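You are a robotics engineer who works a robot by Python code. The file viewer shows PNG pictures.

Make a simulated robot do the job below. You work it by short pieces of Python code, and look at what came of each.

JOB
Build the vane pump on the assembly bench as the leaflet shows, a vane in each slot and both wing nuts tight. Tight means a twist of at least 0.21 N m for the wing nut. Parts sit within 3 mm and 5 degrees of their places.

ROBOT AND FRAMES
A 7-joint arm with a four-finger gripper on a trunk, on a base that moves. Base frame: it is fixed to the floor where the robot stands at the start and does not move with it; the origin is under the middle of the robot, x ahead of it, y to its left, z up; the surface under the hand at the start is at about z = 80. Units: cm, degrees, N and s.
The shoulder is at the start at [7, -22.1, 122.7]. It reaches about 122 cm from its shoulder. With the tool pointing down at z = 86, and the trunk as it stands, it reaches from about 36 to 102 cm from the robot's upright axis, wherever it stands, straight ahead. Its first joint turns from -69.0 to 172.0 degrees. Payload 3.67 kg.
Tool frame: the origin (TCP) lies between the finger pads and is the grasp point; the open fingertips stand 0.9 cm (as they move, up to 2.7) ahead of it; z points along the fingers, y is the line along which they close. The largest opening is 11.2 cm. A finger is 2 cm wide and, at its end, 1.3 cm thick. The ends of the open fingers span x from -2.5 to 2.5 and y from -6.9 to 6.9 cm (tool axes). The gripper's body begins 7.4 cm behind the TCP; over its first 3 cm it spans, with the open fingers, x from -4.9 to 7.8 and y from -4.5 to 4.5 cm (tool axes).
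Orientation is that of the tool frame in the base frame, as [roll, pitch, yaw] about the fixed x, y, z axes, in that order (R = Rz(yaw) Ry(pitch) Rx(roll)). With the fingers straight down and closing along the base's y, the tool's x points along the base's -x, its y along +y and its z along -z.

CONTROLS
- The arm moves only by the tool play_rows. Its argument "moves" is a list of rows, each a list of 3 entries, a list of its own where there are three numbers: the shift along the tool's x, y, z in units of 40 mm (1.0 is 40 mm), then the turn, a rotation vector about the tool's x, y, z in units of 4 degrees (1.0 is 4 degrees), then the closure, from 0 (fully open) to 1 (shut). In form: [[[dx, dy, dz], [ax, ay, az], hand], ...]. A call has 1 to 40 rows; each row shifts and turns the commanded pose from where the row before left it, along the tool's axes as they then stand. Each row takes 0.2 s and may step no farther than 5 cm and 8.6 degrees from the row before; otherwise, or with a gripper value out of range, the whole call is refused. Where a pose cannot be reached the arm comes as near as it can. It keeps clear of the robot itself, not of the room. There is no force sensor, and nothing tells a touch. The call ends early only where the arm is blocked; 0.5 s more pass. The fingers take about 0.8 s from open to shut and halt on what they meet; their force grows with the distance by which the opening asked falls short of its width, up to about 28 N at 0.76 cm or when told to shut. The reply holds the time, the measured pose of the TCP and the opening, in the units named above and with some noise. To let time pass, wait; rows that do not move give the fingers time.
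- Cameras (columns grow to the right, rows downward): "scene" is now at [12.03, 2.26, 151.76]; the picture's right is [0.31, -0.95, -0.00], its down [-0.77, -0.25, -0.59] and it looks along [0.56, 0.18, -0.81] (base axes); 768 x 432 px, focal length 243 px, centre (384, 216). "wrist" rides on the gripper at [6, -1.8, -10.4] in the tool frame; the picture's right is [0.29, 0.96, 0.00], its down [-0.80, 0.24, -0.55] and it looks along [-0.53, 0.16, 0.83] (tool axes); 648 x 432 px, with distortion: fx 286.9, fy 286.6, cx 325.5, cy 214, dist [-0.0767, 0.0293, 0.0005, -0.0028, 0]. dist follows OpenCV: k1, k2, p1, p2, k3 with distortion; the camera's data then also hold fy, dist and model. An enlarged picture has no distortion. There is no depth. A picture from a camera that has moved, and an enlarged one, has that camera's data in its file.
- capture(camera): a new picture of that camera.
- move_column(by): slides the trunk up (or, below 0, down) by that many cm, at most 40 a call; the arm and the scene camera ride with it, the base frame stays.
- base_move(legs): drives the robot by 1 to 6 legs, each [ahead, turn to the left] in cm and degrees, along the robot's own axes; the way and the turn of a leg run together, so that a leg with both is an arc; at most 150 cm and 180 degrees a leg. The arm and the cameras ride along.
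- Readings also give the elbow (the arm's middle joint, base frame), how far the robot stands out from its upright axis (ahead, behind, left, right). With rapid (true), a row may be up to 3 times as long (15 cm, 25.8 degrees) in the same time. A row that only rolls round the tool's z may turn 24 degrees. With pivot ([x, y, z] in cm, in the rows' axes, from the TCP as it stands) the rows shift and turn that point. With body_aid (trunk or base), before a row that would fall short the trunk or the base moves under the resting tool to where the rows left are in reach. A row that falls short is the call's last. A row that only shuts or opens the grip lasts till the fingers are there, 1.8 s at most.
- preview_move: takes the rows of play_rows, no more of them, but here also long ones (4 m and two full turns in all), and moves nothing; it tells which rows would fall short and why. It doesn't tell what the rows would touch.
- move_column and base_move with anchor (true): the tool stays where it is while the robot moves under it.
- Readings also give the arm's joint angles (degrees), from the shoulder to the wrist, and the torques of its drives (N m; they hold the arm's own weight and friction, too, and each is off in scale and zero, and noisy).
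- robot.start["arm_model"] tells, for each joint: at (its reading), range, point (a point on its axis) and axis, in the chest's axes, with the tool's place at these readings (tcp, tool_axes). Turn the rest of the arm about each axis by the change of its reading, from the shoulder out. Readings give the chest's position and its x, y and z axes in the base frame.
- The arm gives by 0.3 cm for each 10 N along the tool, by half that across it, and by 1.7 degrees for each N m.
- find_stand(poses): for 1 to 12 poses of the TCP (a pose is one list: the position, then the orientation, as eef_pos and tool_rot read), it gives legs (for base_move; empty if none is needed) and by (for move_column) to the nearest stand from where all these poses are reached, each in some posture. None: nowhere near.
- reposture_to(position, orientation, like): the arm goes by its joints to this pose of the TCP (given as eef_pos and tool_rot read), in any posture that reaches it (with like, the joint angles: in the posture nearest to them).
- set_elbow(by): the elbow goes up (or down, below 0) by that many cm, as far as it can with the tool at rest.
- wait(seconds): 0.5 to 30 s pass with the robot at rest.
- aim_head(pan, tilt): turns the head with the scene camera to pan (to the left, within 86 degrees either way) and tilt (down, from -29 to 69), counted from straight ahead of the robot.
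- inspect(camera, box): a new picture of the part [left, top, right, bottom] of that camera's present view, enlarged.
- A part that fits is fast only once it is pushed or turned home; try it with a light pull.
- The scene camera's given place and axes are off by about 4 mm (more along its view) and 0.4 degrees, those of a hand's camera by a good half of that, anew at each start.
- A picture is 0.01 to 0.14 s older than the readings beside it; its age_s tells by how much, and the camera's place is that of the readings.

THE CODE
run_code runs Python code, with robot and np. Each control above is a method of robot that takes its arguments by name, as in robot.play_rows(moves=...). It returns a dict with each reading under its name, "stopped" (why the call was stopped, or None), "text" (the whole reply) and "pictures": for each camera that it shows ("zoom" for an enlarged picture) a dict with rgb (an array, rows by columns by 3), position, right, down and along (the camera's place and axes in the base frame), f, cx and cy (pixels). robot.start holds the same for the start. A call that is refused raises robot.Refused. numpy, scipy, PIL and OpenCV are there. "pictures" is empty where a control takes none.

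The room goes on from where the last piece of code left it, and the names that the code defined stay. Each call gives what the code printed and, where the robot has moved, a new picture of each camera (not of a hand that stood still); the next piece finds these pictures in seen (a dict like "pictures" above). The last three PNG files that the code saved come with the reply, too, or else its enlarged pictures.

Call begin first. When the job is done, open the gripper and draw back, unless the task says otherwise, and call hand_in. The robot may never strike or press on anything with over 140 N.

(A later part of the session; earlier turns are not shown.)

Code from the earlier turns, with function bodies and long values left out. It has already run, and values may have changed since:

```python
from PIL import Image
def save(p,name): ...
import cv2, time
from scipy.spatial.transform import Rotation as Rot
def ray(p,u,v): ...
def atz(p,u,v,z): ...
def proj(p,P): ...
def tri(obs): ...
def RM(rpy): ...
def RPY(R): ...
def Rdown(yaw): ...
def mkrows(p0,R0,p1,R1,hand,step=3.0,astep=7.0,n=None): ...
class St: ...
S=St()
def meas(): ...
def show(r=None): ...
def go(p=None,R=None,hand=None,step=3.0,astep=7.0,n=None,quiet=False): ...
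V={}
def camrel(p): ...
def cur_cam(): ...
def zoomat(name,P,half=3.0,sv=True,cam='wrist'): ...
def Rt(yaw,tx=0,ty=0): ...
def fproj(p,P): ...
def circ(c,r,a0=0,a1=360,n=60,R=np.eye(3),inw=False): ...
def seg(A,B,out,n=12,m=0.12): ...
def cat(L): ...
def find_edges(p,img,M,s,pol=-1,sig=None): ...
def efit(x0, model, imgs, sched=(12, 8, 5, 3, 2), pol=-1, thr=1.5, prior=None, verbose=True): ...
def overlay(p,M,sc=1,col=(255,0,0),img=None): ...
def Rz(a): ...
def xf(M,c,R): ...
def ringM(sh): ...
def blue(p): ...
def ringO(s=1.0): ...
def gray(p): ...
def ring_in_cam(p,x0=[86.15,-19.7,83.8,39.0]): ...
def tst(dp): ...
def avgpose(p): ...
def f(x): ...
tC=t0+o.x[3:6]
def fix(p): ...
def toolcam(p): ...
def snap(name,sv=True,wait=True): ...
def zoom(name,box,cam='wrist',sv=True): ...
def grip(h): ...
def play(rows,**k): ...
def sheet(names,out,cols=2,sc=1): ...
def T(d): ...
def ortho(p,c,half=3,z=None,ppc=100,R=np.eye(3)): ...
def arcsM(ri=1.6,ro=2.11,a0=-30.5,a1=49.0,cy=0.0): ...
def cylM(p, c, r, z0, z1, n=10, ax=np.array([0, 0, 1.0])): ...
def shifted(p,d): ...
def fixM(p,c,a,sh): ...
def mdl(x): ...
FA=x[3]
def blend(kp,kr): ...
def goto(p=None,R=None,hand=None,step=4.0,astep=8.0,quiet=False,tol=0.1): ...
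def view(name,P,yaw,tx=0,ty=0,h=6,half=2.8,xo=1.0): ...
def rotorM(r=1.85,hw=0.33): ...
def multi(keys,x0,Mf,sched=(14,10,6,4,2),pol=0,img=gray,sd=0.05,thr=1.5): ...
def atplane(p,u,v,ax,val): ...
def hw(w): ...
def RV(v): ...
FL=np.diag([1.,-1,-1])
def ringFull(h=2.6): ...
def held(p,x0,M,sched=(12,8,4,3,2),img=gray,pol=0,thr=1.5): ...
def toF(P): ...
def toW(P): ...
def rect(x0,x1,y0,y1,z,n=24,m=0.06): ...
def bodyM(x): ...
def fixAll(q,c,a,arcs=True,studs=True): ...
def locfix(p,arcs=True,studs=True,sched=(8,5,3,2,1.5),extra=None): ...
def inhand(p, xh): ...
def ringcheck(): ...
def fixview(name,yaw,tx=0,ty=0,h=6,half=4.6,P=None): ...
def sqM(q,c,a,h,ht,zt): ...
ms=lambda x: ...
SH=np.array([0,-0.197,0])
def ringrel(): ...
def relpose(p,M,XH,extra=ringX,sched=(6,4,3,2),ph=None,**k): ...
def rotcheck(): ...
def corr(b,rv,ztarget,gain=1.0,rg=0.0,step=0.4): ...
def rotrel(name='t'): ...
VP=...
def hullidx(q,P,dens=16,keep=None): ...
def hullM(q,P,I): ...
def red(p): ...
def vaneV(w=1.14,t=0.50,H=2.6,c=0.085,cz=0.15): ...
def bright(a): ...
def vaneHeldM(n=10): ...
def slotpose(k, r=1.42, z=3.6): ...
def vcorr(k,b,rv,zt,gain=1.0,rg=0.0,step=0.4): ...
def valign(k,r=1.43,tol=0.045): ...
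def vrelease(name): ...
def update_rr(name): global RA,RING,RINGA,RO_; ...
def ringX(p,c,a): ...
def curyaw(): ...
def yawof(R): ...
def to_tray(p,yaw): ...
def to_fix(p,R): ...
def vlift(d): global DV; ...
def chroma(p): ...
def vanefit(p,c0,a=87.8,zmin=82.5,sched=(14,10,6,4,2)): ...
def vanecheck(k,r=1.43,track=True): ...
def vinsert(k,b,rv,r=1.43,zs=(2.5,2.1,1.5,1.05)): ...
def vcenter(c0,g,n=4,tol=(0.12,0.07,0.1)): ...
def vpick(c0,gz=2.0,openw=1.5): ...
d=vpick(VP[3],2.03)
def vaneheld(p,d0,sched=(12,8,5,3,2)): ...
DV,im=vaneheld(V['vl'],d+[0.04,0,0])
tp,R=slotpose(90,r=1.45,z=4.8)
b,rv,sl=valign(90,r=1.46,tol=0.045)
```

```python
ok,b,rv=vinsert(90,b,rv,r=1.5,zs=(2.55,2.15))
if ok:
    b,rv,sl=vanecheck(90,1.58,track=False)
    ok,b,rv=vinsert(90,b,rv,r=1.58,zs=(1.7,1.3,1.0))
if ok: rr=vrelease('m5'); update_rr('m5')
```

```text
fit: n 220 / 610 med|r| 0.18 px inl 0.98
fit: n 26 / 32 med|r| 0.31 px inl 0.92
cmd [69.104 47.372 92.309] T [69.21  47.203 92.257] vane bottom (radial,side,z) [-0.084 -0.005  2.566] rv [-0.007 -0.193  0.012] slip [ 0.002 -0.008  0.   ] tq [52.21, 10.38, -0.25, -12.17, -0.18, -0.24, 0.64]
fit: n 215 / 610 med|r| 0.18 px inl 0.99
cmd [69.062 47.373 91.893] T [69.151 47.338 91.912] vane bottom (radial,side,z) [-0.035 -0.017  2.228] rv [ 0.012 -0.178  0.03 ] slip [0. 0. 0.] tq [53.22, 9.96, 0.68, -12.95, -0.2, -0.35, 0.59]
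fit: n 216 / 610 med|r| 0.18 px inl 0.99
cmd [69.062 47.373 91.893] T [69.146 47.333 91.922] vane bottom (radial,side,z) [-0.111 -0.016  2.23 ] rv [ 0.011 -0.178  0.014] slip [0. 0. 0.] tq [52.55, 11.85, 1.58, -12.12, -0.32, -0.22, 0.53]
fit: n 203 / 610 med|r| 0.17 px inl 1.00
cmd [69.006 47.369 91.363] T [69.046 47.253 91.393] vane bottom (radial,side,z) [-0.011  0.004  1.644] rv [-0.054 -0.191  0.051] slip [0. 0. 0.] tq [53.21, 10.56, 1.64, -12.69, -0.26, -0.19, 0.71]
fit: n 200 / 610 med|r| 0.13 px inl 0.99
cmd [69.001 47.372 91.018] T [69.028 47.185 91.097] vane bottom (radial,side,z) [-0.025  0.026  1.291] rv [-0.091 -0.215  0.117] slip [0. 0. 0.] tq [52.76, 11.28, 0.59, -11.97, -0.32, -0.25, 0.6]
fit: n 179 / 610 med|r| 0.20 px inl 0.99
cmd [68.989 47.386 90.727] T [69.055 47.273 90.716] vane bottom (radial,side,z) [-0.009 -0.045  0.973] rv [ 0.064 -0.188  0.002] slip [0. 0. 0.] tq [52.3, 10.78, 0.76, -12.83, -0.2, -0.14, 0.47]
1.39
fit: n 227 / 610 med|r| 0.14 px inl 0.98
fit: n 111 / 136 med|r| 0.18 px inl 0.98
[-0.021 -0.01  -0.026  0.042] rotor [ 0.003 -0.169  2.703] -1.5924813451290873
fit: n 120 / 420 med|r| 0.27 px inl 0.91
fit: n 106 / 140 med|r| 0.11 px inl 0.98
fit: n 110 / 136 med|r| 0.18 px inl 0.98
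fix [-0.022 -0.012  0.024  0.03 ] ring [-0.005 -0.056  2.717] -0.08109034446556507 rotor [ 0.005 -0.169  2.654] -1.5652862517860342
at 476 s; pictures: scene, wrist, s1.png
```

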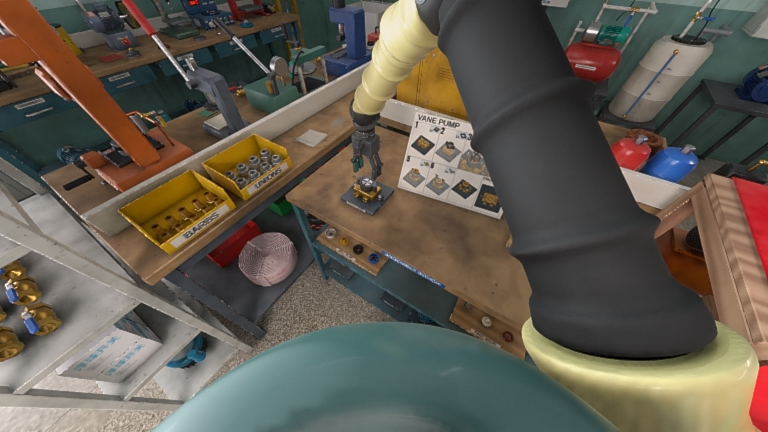

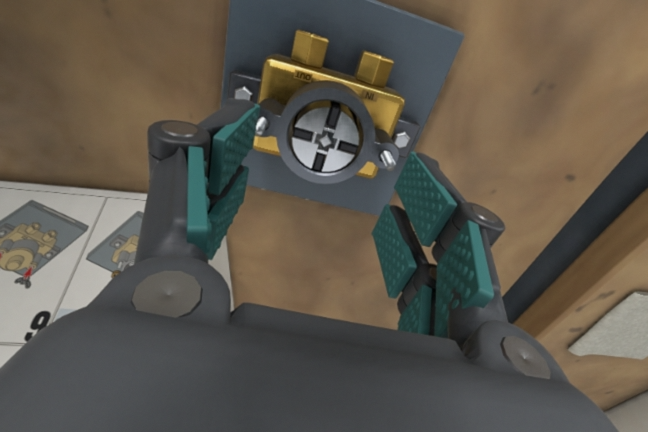

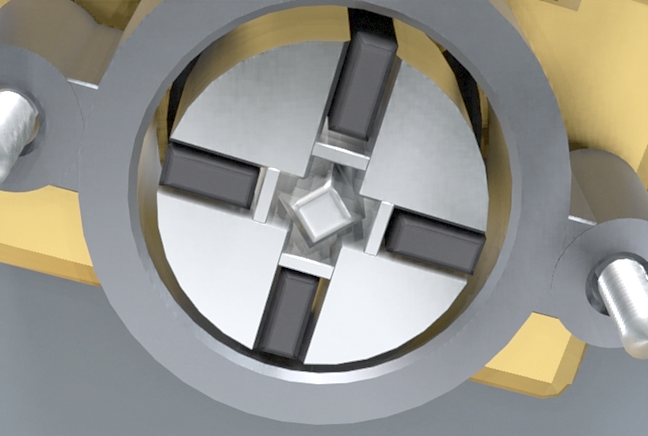

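```python
grip(0)
R=Rt(0,0,22); cam=toW(SH+[0,0,2.7])+[0,0,18]
goto(cam-R@tC,R); rr=rotrel('k6'); k6=zoomat('k6z',toW(SH+[0,0,2.7]),2.6,sv=False)
k6=shifted(k6,V['k6s']['position']-V['k6']['position'])
R=Rt(0,0,-25); P=toW(SH+[0,0,2.7]); goto(P-R[:,2]*9+R[:,0]*1.0,R); rr=rotrel('k7'); k7=zoomat('k7z',P,2.6,sv=False)
k7=shifted(k7,V['k7s']['position']-V['k7']['position'])
Image.fromarray(np.hstack([bright(ortho(k,toW([0,-0.2,2.62]),2.6,ppc=120,R=Rz(FA))) for k in (k6,k7)])).save('s1.png')
goto((64,40,99),0)
goto((70,31,96),Rt(0,0,-25)); snap('lf')
```

```text
t 477.8 pos [70.47, 48.87, 94.28] rot [-179.7, -22.0, 180.0] yaw -0.0 w 11.19 J [113.1, -6.1, 22.2, 61.7, -2.5, -68.2, 48.3] tq [57.22, 5.9, 4.88, -12.73, 0.18, -0.6, 0.53] stop None
fit: n 270 / 610 med|r| 0.12 px inl 0.98
fit: n 117 / 136 med|r| 0.14 px inl 0.99
[-0.019  0.019  0.05   0.041] rotor [ 0.007 -0.166  2.641] -1.5725224155048068
t 481.2 pos [64.04, 47.38, 95.6] rot [180.0, 25.2, -180.0] yaw 0.0 w 11.19 J [123.7, -5.1, 37.0, 94.0, -77.0, -48.6, 114.7] tq [48.05, 11.65, 7.96, -10.43, -0.88, -0.58, 0.55] stop None
fit: n 214 / 610 med|r| 0.18 px inl 0.97
fit: n 120 / 136 med|r| 0.13 px inl 0.97
[ 0.018 -0.045  0.053 -0.031] rotor [-0.003 -0.145  2.686] -1.5802816715531236
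t 483.1 pos [63.94, 40.04, 98.95] rot [179.7, 0.0, 179.9] yaw -0.1 w 11.19 J [120.0, 13.8, 47.0, 95.8, -58.8, -56.4, 91.1] tq [48.65, 2.33, 13.73, -8.36, -0.24, -0.28, 0.61] stop None
t 484.5 pos [69.87, 30.93, 95.97] rot [179.9, 25.0, -179.9] yaw 0.1 w 11.19 J [129.5, 8.3, 29.2, 109.2, -88.5, -42.4, 117.6] tq [45.9, 1.62, 8.46, -8.47, -0.56, -0.56, 0.59] stop None
at 485 s; pictures: scene, wrist, s1.png, lf.png
```

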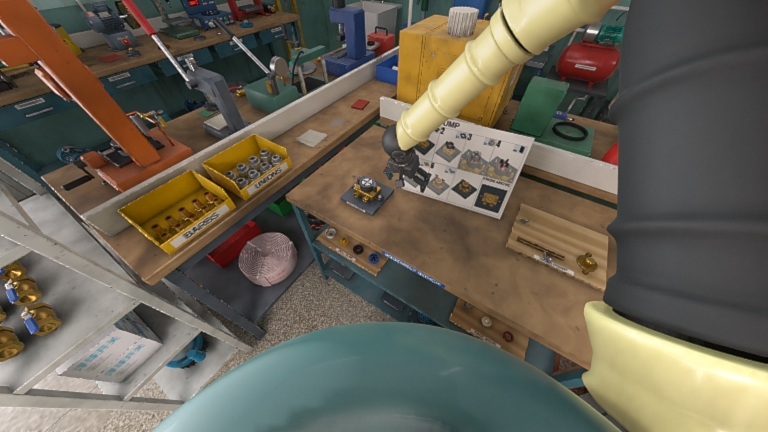

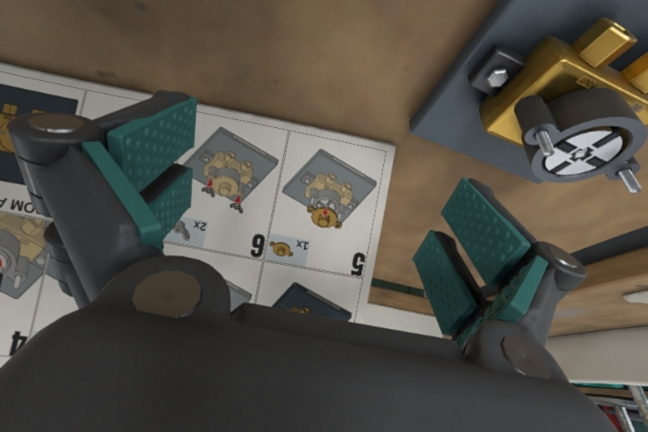

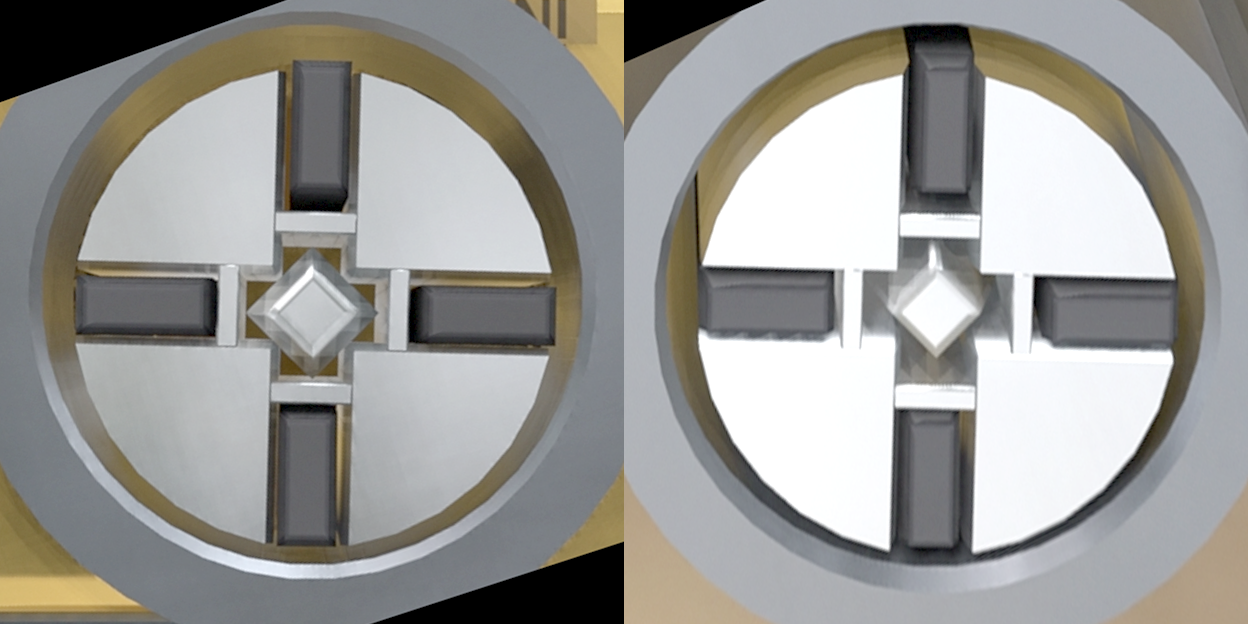

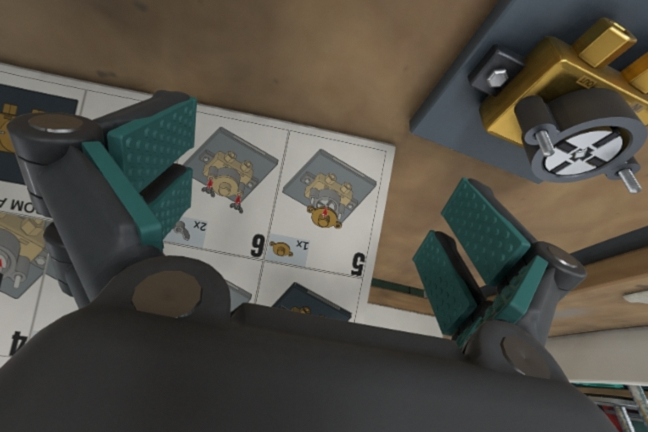

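```python
a=zoom('l5',[272,160,380,232],sv=False); b_=zoom('l6',[175,140,283,212],sv=False)
Image.fromarray(np.hstack([cv2.resize(np.asarray(k['rgb'])[::-1,::-1].astype(np.uint8),None,fx=1.2,fy=1.2,interpolation=cv2.INTER_CUBIC) for k in (a,b_)])).save('s1.png')
goto((67,12,100),Rt(0,0,-40)); snap('lf')
```

```text
t 487.8 pos [66.98, 11.86, 99.92] rot [180.0, 40.0, 179.8] yaw -0.2 w 11.19 J [141.2, 16.8, 18.1, 134.8, -123.5, -50.5, 146.3] tq [35.11, -4.0, 5.28, -6.18, -0.66, -1.2, 0.58] stop None
at 488 s; pictures: scene, wrist, s1.png, lf.png
```

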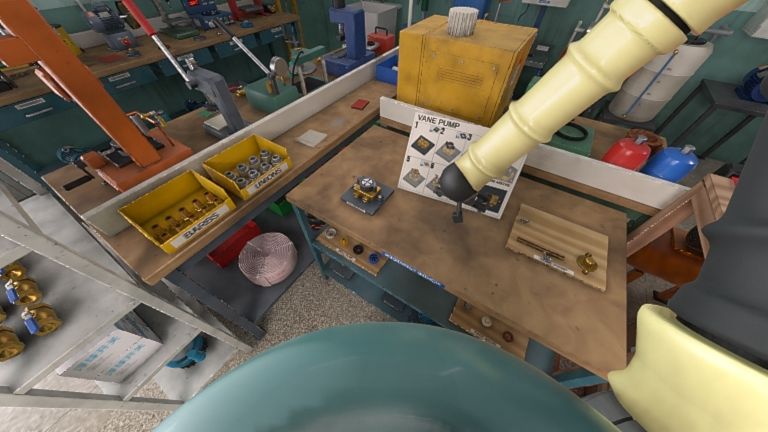

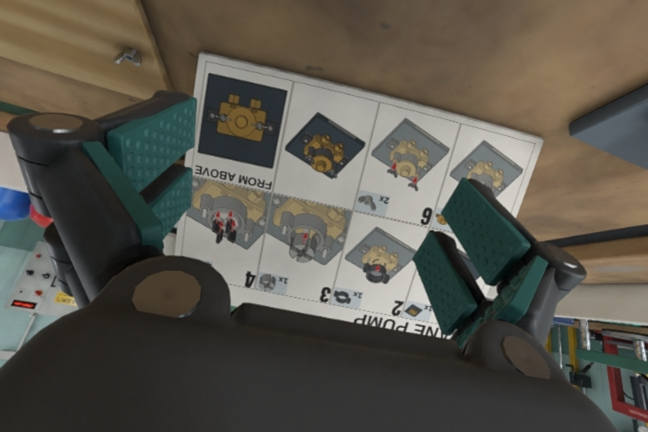

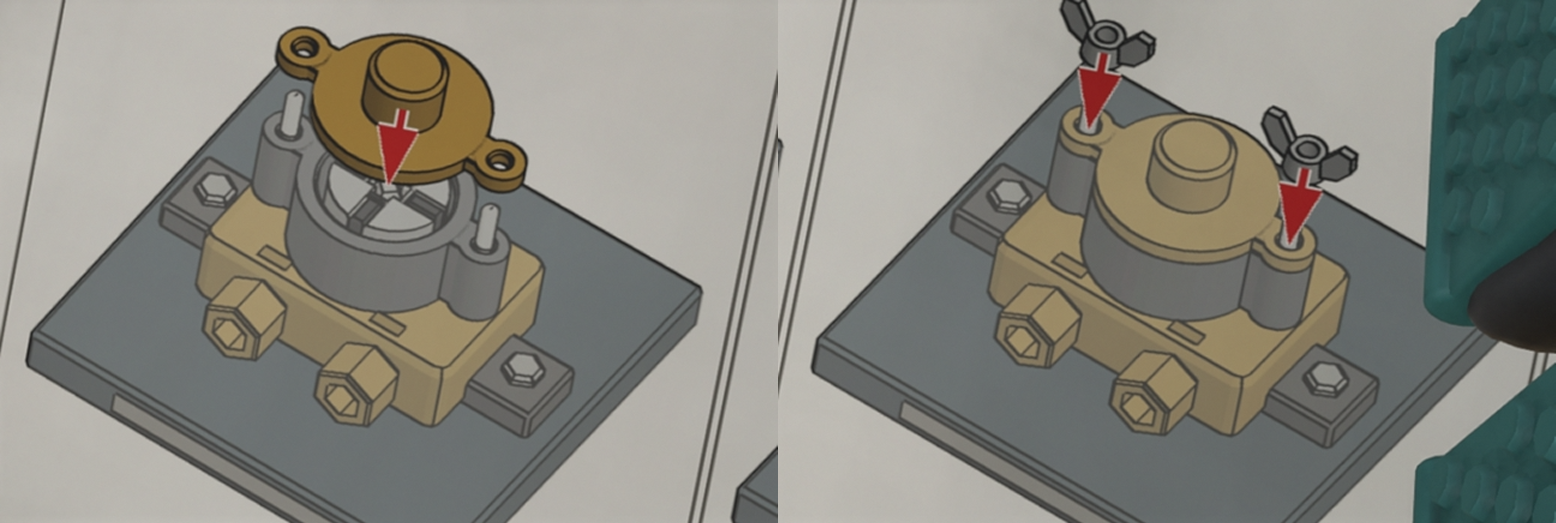

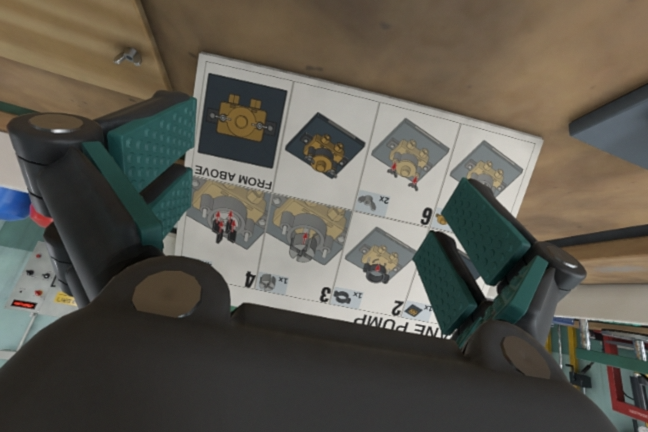

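```python
a=zoom('l4',[180,195,288,267],sv=False); b_=zoom('l7',[185,85,293,157],sv=False)
Image.fromarray(np.hstack([cv2.resize(np.asarray(k['rgb'])[::-1,::-1].astype(np.uint8),None,fx=1.2,fy=1.2,interpolation=cv2.INTER_CUBIC) for k in (a,b_)])).save('s1.png')
goto((65,5,100),0); goto((72,-25,98),0)
S.r=robot.set_elbow(by=10); print(S.r['elbow'])
CV=np.array([78.0,-31.75,82.3])
view('u1',CV,-5,0,0,7,5); view('u2',CV,85,0,0,7,4.5); view('u3',CV,85,0,-22,8,4.5); view('u4',CV,-5,0,20,8,5)
sheet(['u1','u2','u3','u4'],'s2.png'); show(); print(S.r['elbow'])
```

```text
t 490.5 pos [65.0, 5.01, 100.22] rot [179.9, 0.0, 179.9] yaw -0.1 w 11.19 J [146.3, 35.1, 14.7, 126.0, -63.0, -42.5, 78.5] tq [32.73, -15.06, 9.51, -6.63, -0.34, -0.16, 0.52] stop None
t 494.0 pos [72.04, -24.97, 98.03] rot [179.9, 0.0, 179.9] yaw -0.1 w 11.19 J [165.7, 43.5, -25.7, 121.1, -55.6, -36.6, 38.4] tq [21.64, -32.39, 7.87, -7.57, -0.1, -0.23, 0.58] stop None
[48.32, -28.31, 162.0]
t 510.7 pos [79.85, -32.05, 90.11] rot [-180.0, -19.9, 175.0] yaw -5.0 w 11.19 J [128.4, 24.8, -36.9, 94.9, 15.6, -52.0, -20.6] tq [38.68, -19.59, -6.5, -9.2, -0.49, -0.9, 0.59] stop None
[61.95, -16.76, 149.19]
at 511 s; pictures: scene, wrist, s1.png, s2.png
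```

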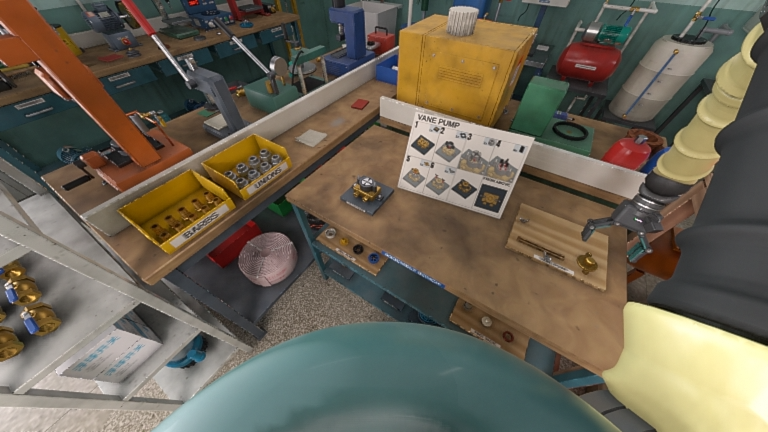

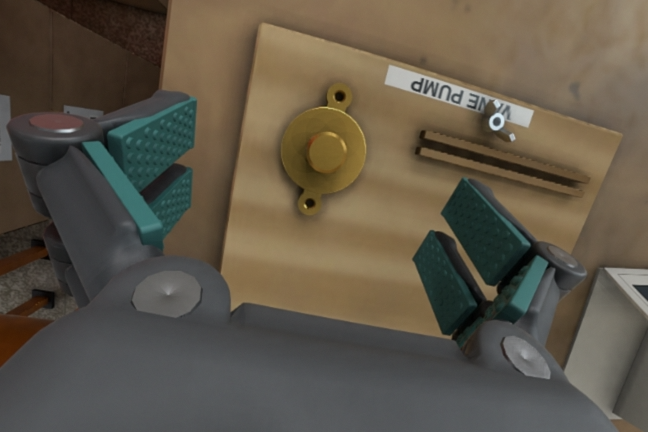

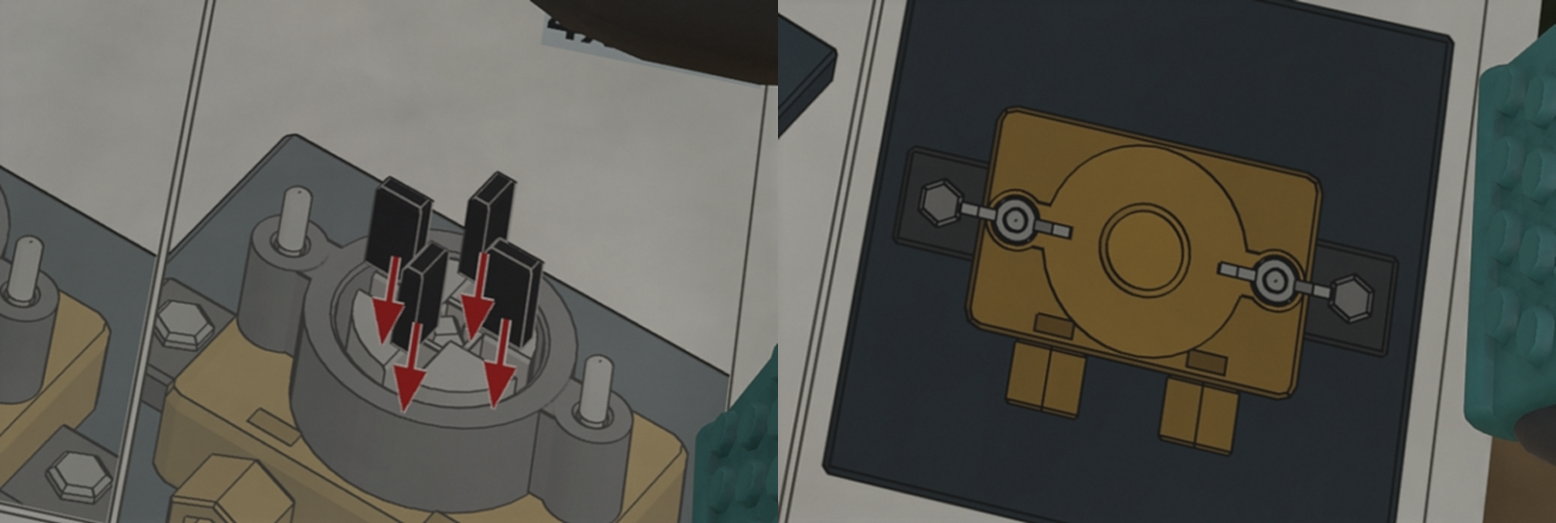

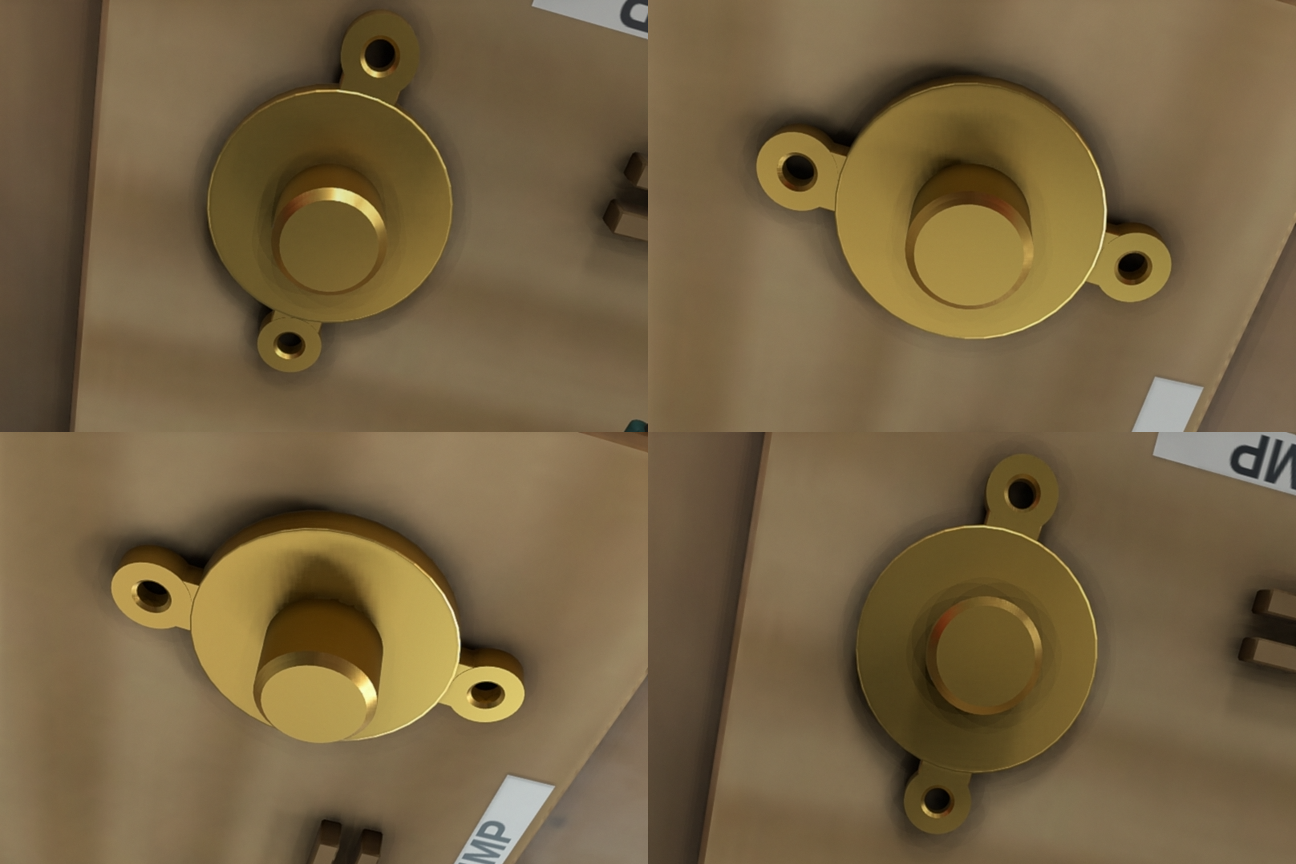

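```python
h1,r=T(dict(u1=(379,55),u2=(484,266),u3=(485,262),u4=(374,61))); print(h1,r)
h2,r=T(dict(u1=(289,345),u2=(149,171),u3=(151,164),u4=(289,369))); print(h2,r)
kn,r=T(dict(u1=(329,246),u2=(322,254),u3=(316,271),u4=(339,224))); print(kn,r)
def coverM(ro=2.93,L=3.792,rl=0.85,rk=1.05,zk=1.6,rh=0.46):
    return cat([circ((0,0,0),ro,25,155,30),circ((0,0,0),ro,205,335,30),circ((L,0,0),rl,-120,120,24),circ((-L,0,0),rl,60,300,24),circ((0,0,zk),rk,n=40),circ((L,0,0),rh,n=20),circ((-L,0,0),rh,n=20)])
c=(h1+h2)/2; a=np.degrees(np.arctan2(*(h2-h1)[1::-1]))
xc,M=multi(['u1','u2','u3','u4'],[*c,a,2.93,3.792,0.85,1.05,kn[2]-c[2],0.46],lambda q,x:xf(coverM(*x[4:]),x[:3],Rz(x[3])),sched=(8,5,3,2))
sheet([overlay(*m) for m in M],'s1.png')
```

```text
[ 74.236 -31.191  81.854] [0.024, 0.01, 0.026, 0.019]
[ 81.735 -31.866  81.908] [0.064, 0.007, 0.051, 0.025]
[ 77.96  -31.509  83.592] [0.086, 0.028, 0.074, 0.044]
fit: n 631 / 764 med|r| 0.16 px inl 0.99
[ 77.977 -31.517  81.889  -5.115   2.92    3.772   0.845   1.09    1.779   0.421] shifts 0.10474938832844345
at 511 s; pictures: s1.png
```

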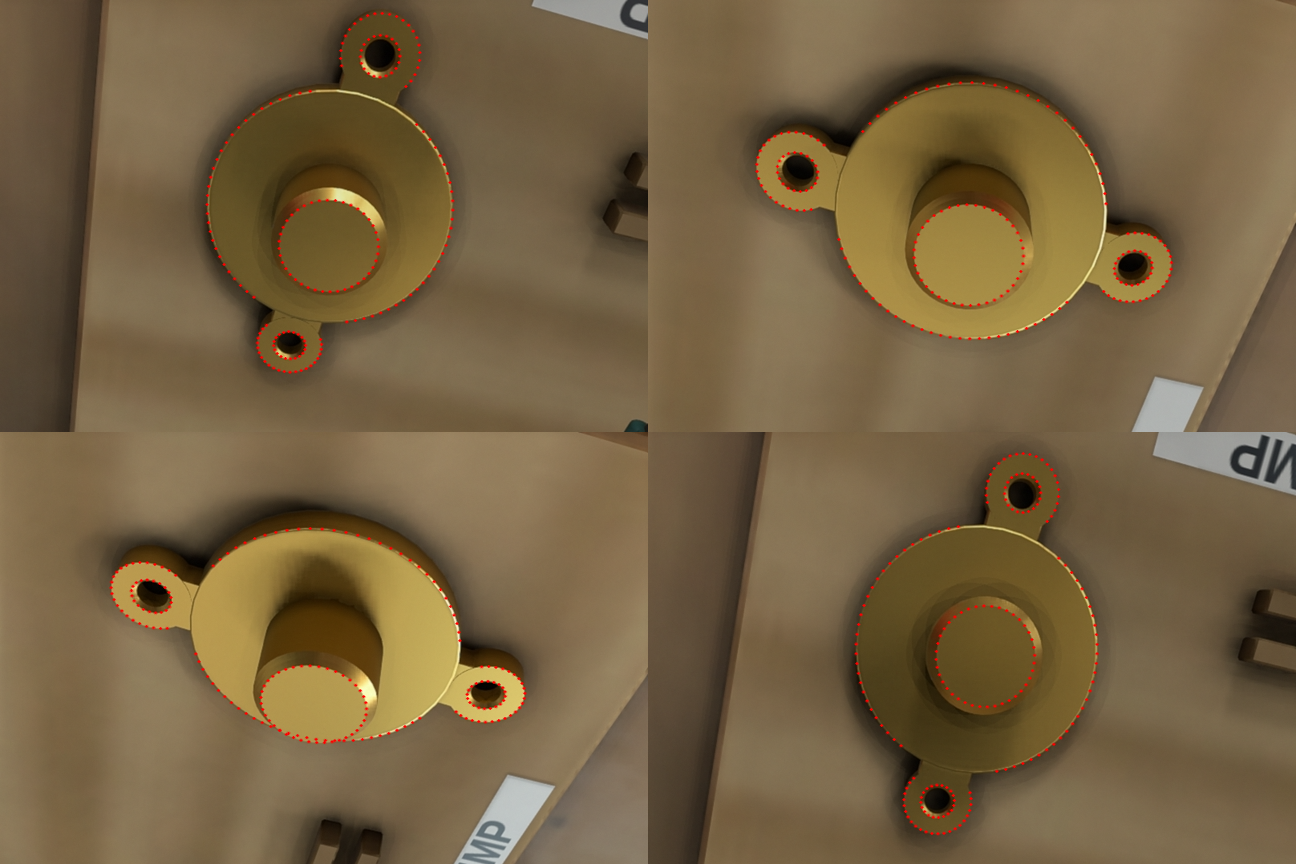

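```python
s_=3.792/xc[5]; CM=coverM(*(xc[4:]*s_)); COV=xc[:4].copy()
goto((COV[0],COV[1],88),COV[3],hand=hw(4.2))
goto((COV[0],COV[1],85.05),COV[3],step=0.8)
for it in range(4):
    snap('tf',False); p=zoom('t',[190,55,460,235],sv=False)
    x=efit(COV,lambda x:[(p,xf(CM,x[:3],Rz(x[3])))],[gray(p)],sched=(10,8,4,3,2),pol=0,prior=lambda x:(x-COV)/[.15,.15,.15,.3])
    d=p['RT'].T@(x[:3]-p['T']); print('cover in tool',d,x)
    e=d-[0.08,0.04,3.15]
    if np.abs(e).max()<0.09 or it==3: break
    go(S.p+p['RT']@e*0.8,quiet=True)
assert np.abs(e).max()<0.2
print(grip(hw(2.8))); print(grip(1.0))
go(S.p+[0,0,1],step=0.4,quiet=True); goto(S.p+[0,0,5],step=1.5)
snap('tf',False); p=zoom('t',[190,55,460,235],sv=False)
XH,im=held(p,[0.08,0.04,d[2],0,0,0],CM,sched=(8,5,3,2)); print(XH); Image.fromarray(im).save('s1.png')
```

```text
t 511.7 pos [78.1, -31.51, 88.08] rot [180.0, 0.1, 175.0] yaw -5.0 w 4.19 J [136.6, 27.6, -35.5, 109.2, 19.2, -22.3, -26.0] tq [33.88, -21.57, -4.21, -8.4, -0.13, -0.14, 0.73] stop None
t 512.9 pos [77.98, -31.7, 85.03] rot [180.0, 0.1, 174.9] yaw -5.1 w 4.19 J [134.0, 29.6, -33.7, 108.2, 19.2, -20.2, -26.1] tq [34.28, -21.23, -3.3, -7.3, -0.27, -0.06, 0.51] stop None
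fit: n 138 / 192 med|r| 0.15 px inl 0.96
cover in tool [0.076 0.199 3.305] [ 77.994 -31.567  81.693  -5.097]
fit: n 132 / 192 med|r| 0.16 px inl 0.96
cover in tool [0.056 0.071 3.248] [ 78.085 -31.536  81.642  -5.141]
fit: n 139 / 192 med|r| 0.15 px inl 0.96
cover in tool [0.052 0.026 3.182] [ 78.08  -31.518  81.72   -5.143]
2.79
2.36
t 519.3 pos [77.98, -31.38, 90.93] rot [179.9, 0.0, 174.9] yaw -5.1 w 2.36 J [139.2, 25.8, -36.9, 110.0, 18.4, -24.4, -25.1] tq [33.57, -23.76, -3.11, -9.84, -0.17, -0.29, 0.82] stop None
fit: n 100 / 188 med|r| 0.13 px inl 0.94
[ 0.03   0.03   3.15   0.301 -0.187  0.11 ]
at 520 s; pictures: scene, wrist, s1.png
```

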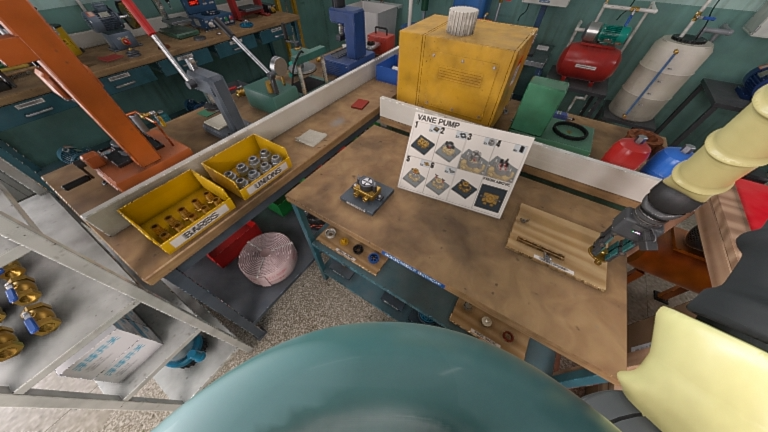

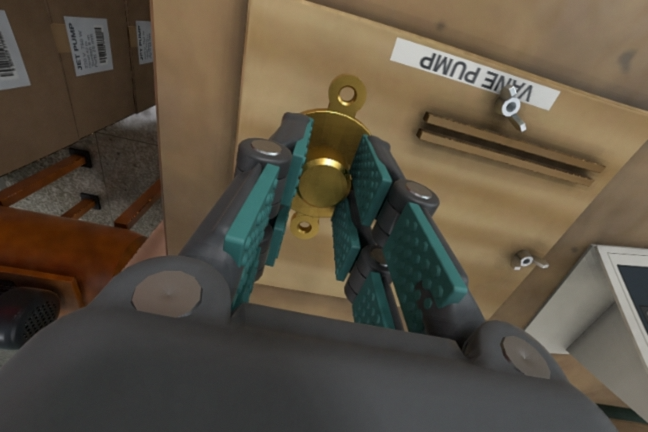

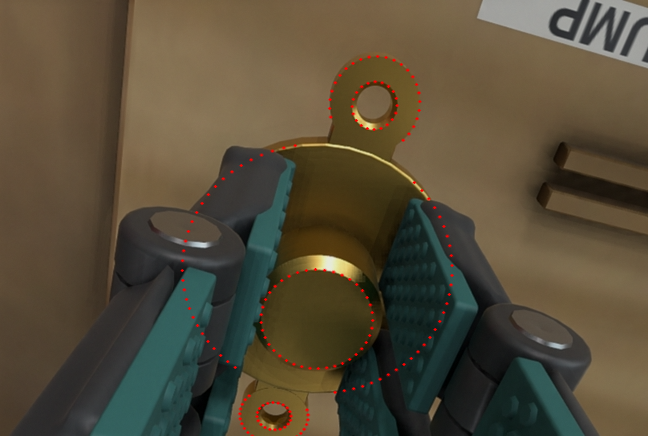

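```python
def covcheck():
    snap('tf',False); p=zoom('t',[175,25,505,245],sv=False)
    c,R,xh,im=relpose(p,CM,XH,sched=(4,3,2))
    b=c+R@[0,0,-0.55]; rv=Rot.from_matrix(R@Rz(180)).as_rotvec(degrees=True)
    print('cmd',S.p,'T',p['T'],'cover bottom',b,'rv',rv,'slip',xh-XH,'tq',S.r['joint torques'])
    Image.fromarray(cv2.resize(im,None,fx=1.3,fy=1.3)).save('s1.png')
    return b,rv,xh-XH
to_fix(toW([0.03,-0.03,4.37+3.7+1.8]),FA)
b,rv,sl=covcheck(); corr(b,rv,4.8,1.0,0.7); b,rv,sl=covcheck()
for it in range(4):
    if np.hypot(*b[:2])<0.05: break
    corr(b,rv,4.7,0.7); b,rv,sl=covcheck()
```

```text
t 529.9 pos [68.43, 47.34, 94.85] rot [179.9, -0.2, -93.1] yaw 86.9 w 2.36 J [124.9, -13.5, 16.4, 79.5, -8.5, -45.2, -30.4] tq [52.87, 10.88, -0.12, -13.83, -0.42, -0.37, 0.59] stop None
fit: n 169 / 610 med|r| 0.14 px inl 0.92
fit: n 113 / 188 med|r| 0.13 px inl 1.00
cmd [68.455 47.389 94.976] T [68.424 47.347 94.909] cover bottom [-0.063  0.025  6.057] rv [-0.114  0.169 -0.073] slip [ 0.002 -0.003  0.01  -0.047  0.07   0.03 ] tq [53.07, 10.98, -0.46, -12.62, -0.21, -0.26, 0.69]
fit: n 183 / 610 med|r| 0.14 px inl 0.99
fit: n 114 / 188 med|r| 0.15 px inl 0.99
cmd [68.483 47.451 93.718] T [68.605 47.483 93.728] cover bottom [-0.005 -0.104  4.891] rv [-0.155  0.142  0.055] slip [ 0.008 -0.004  0.002 -0.008  0.108  0.02 ] tq [53.87, 10.81, 0.34, -12.23, -0.33, -0.16, 0.54]
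fit: n 167 / 610 med|r| 0.15 px inl 0.99
fit: n 117 / 188 med|r| 0.14 px inl 0.99
cmd [68.411 47.458 93.528] T [68.518 47.518 93.49 ] cover bottom [ 0.053 -0.006  4.664] rv [-0.113  0.144  0.047] slip [ 0.003 -0.002  0.009 -0.035  0.048  0.043] tq [53.67, 10.94, 0.04, -13.3, -0.13, -0.33, 0.57]
fit: n 171 / 610 med|r| 0.16 px inl 0.98
fit: n 112 / 188 med|r| 0.14 px inl 0.99
cmd [68.404 47.421 93.563] T [68.589 47.428 93.506] cover bottom [-0.036 -0.09   4.693] rv [-0.085  0.157  0.105] slip [ 0.007 -0.004 -0.001 -0.048  0.077  0.039] tq [53.14, 10.74, 0.69, -15.11, -0.36, -0.36, 0.62]
fit: n 162 / 610 med|r| 0.13 px inl 0.98
fit: n 116 / 188 med|r| 0.14 px inl 0.99
cmd [68.342 47.45  93.571] T [68.489 47.439 93.576] cover bottom [0.007 0.012 4.737] rv [-0.129  0.191  0.042] slip [ 0.008 -0.005  0.001 -0.011  0.111  0.011] tq [53.44, 10.58, 0.69, -13.19, -0.32, -0.24, 0.73]
at 535 s; pictures: scene, wrist, s1.png
```

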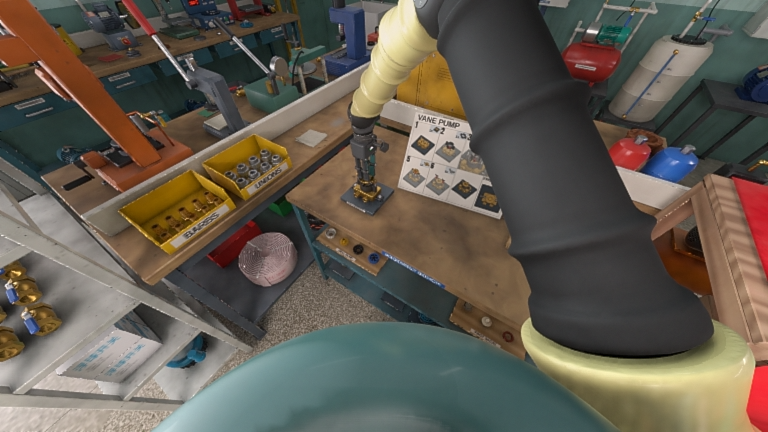

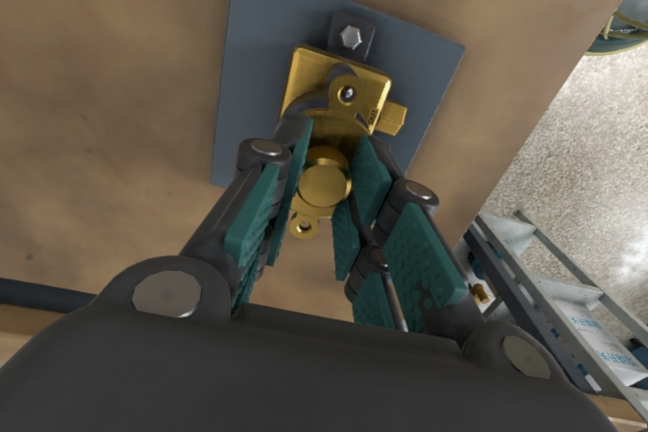

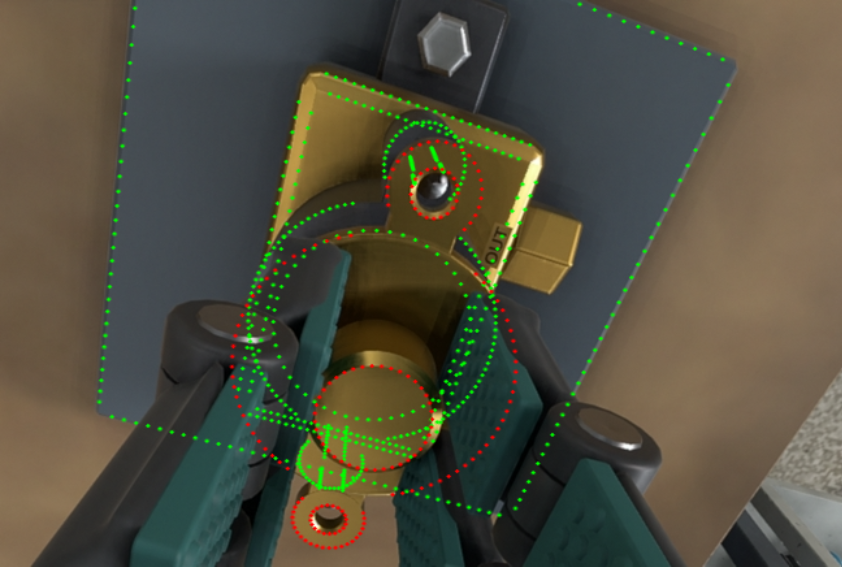

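```python
for zt in [4.2,3.75,3.2,2.85]:
    corr(b,rv,zt,0.4,step=0.2); b,rv,sl=covcheck()
    if b[2]-zt>0.2 or np.abs(sl[:3]).max()>0.08 or np.abs(sl[3:]).max()>1.2: print('check'); break
else:
    go(S.p+[0,0,-0.35],step=0.15,quiet=True); b,rv,sl=covcheck()
```

```text
fit: n 170 / 610 med|r| 0.17 px inl 0.98
fit: n 117 / 188 med|r| 0.12 px inl 0.99
cmd [68.347 47.447 93.034] T [68.565 47.487 93.081] cover bottom [ 0.002 -0.039  4.223] rv [0.023 0.213 0.05 ] slip [ 0.005 -0.003  0.001 -0.102  0.024  0.036] tq [54.7, 10.86, 1.48, -14.68, -0.18, -0.05, 0.55]
fit: n 177 / 610 med|r| 0.20 px inl 0.97
fit: n 108 / 188 med|r| 0.12 px inl 0.98
cmd [68.332 47.447 92.561] T [68.508 47.495 92.595] cover bottom [ 0.036 -0.002  3.732] rv [ 0.005  0.271 -0.02 ] slip [ 0.004 -0.002  0.003 -0.083  0.062  0.041] tq [54.35, 10.9, 1.51, -14.24, -0.43, 0.32, 0.5]
fit: n 191 / 610 med|r| 0.27 px inl 0.97
fit: n 98 / 188 med|r| 0.14 px inl 0.94
cmd [68.33  47.433 92.029] T [68.5   47.485 91.99 ] cover bottom [ 0.012 -0.04   3.162] rv [ 0.008  0.256 -0.   ] slip [ 0.007 -0.003 -0.003 -0.087  0.059  0.061] tq [55.3, 11.44, -0.65, -14.53, -0.55, -0.04, 0.39]
fit: n 167 / 610 med|r| 0.16 px inl 0.98
fit: n 101 / 188 med|r| 0.20 px inl 0.95
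cmd [68.314 47.429 91.716] T [68.483 47.448 91.725] cover bottom [ 0.046 -0.014  2.869] rv [ 0.086 -0.265 -0.003] slip [-0.001 -0.001 -0.002 -0.185 -0.375  0.045] tq [52.49, 10.97, 0.39, -13.02, -0.48, -0.17, 0.69]
fit: n 161 / 610 med|r| 0.22 px inl 1.00
fit: n 97 / 188 med|r| 0.16 px inl 0.97
cmd [68.314 47.429 91.366] T [68.459 47.458 91.714] cover bottom [0.051 0.014 2.87 ] rv [ 0.03  -0.228  0.002] slip [-0.     0.    -0.003 -0.203 -0.333  0.042] tq [47.93, 9.7, 2.03, -10.8, -0.12, -0.2, 0.25]
at 542 s; pictures: scene, wrist, s1.png
```

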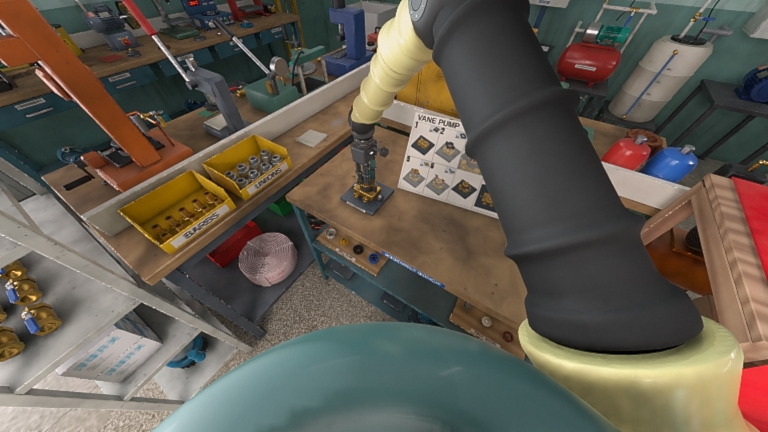

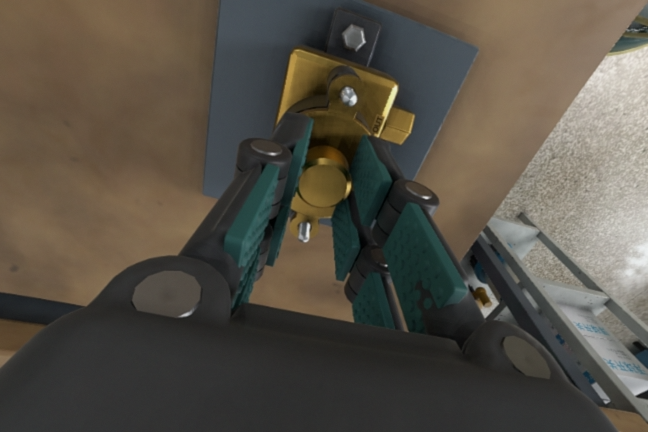

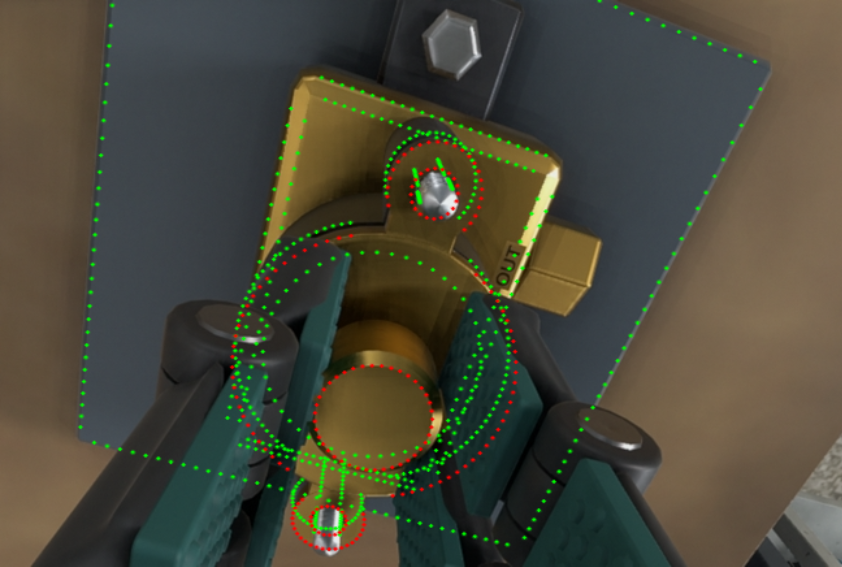

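```python
go(S.p+[0,0,0.3],step=0.15,quiet=True)
grip(hw(4.0)); goto(S.p+[0,0,4],step=1.0); grip(0)
P=toW([0,0,3.0])
p=view('cv1',P,0,0,-38,9,4.2); show()
x,im=locfix(p,arcs=False,studs=False); 
y=efit([*(x[:3]+[0,0,3.4]),FA],lambda y:[(p,xf(CM,y[:3],Rz(y[3])))],[gray(p)],sched=(8,4,3,2),pol=0); print(Rz(FA).T@(y[:3]-x[:3]),y[3]-x[3])
zoomat('cv2',toW([0,2.9,3.0]),1.5,sv=False); zoomat('cv3',toW([3.8,0,3.3]),1.5,sv=False); zoomat('cv4',toW([-3.8,0,3.3]),1.5,sv=False)
sheet([bright(V[k]['rgb']) for k in ['cv1','cv2','cv3','cv4']],'s1.png')
```

```text
t 544.2 pos [68.43, 47.47, 95.67] rot [179.8, -0.3, -93.1] yaw 86.9 w 4.0 J [125.5, -13.5, 16.6, 79.7, -8.5, -45.5, -30.3] tq [51.05, 11.26, 0.13, -13.38, -0.25, -0.3, 0.32] stop None
t 550.4 pos [61.96, 47.44, 94.71] rot [179.9, 38.1, 180.0] yaw -0.0 w 11.2 J [124.6, -10.8, 35.8, 98.1, -91.5, -53.2, 132.0] tq [45.94, 12.98, 5.76, -8.54, -0.94, -0.92, 0.6] stop None
fit: n 49 / 340 med|r| 0.07 px inl 1.00
fit: n 141 / 188 med|r| 0.14 px inl 0.92
[0.048 0.009 3.393] 0.0684856566284111
at 550 s; pictures: scene, wrist, s1.png
```

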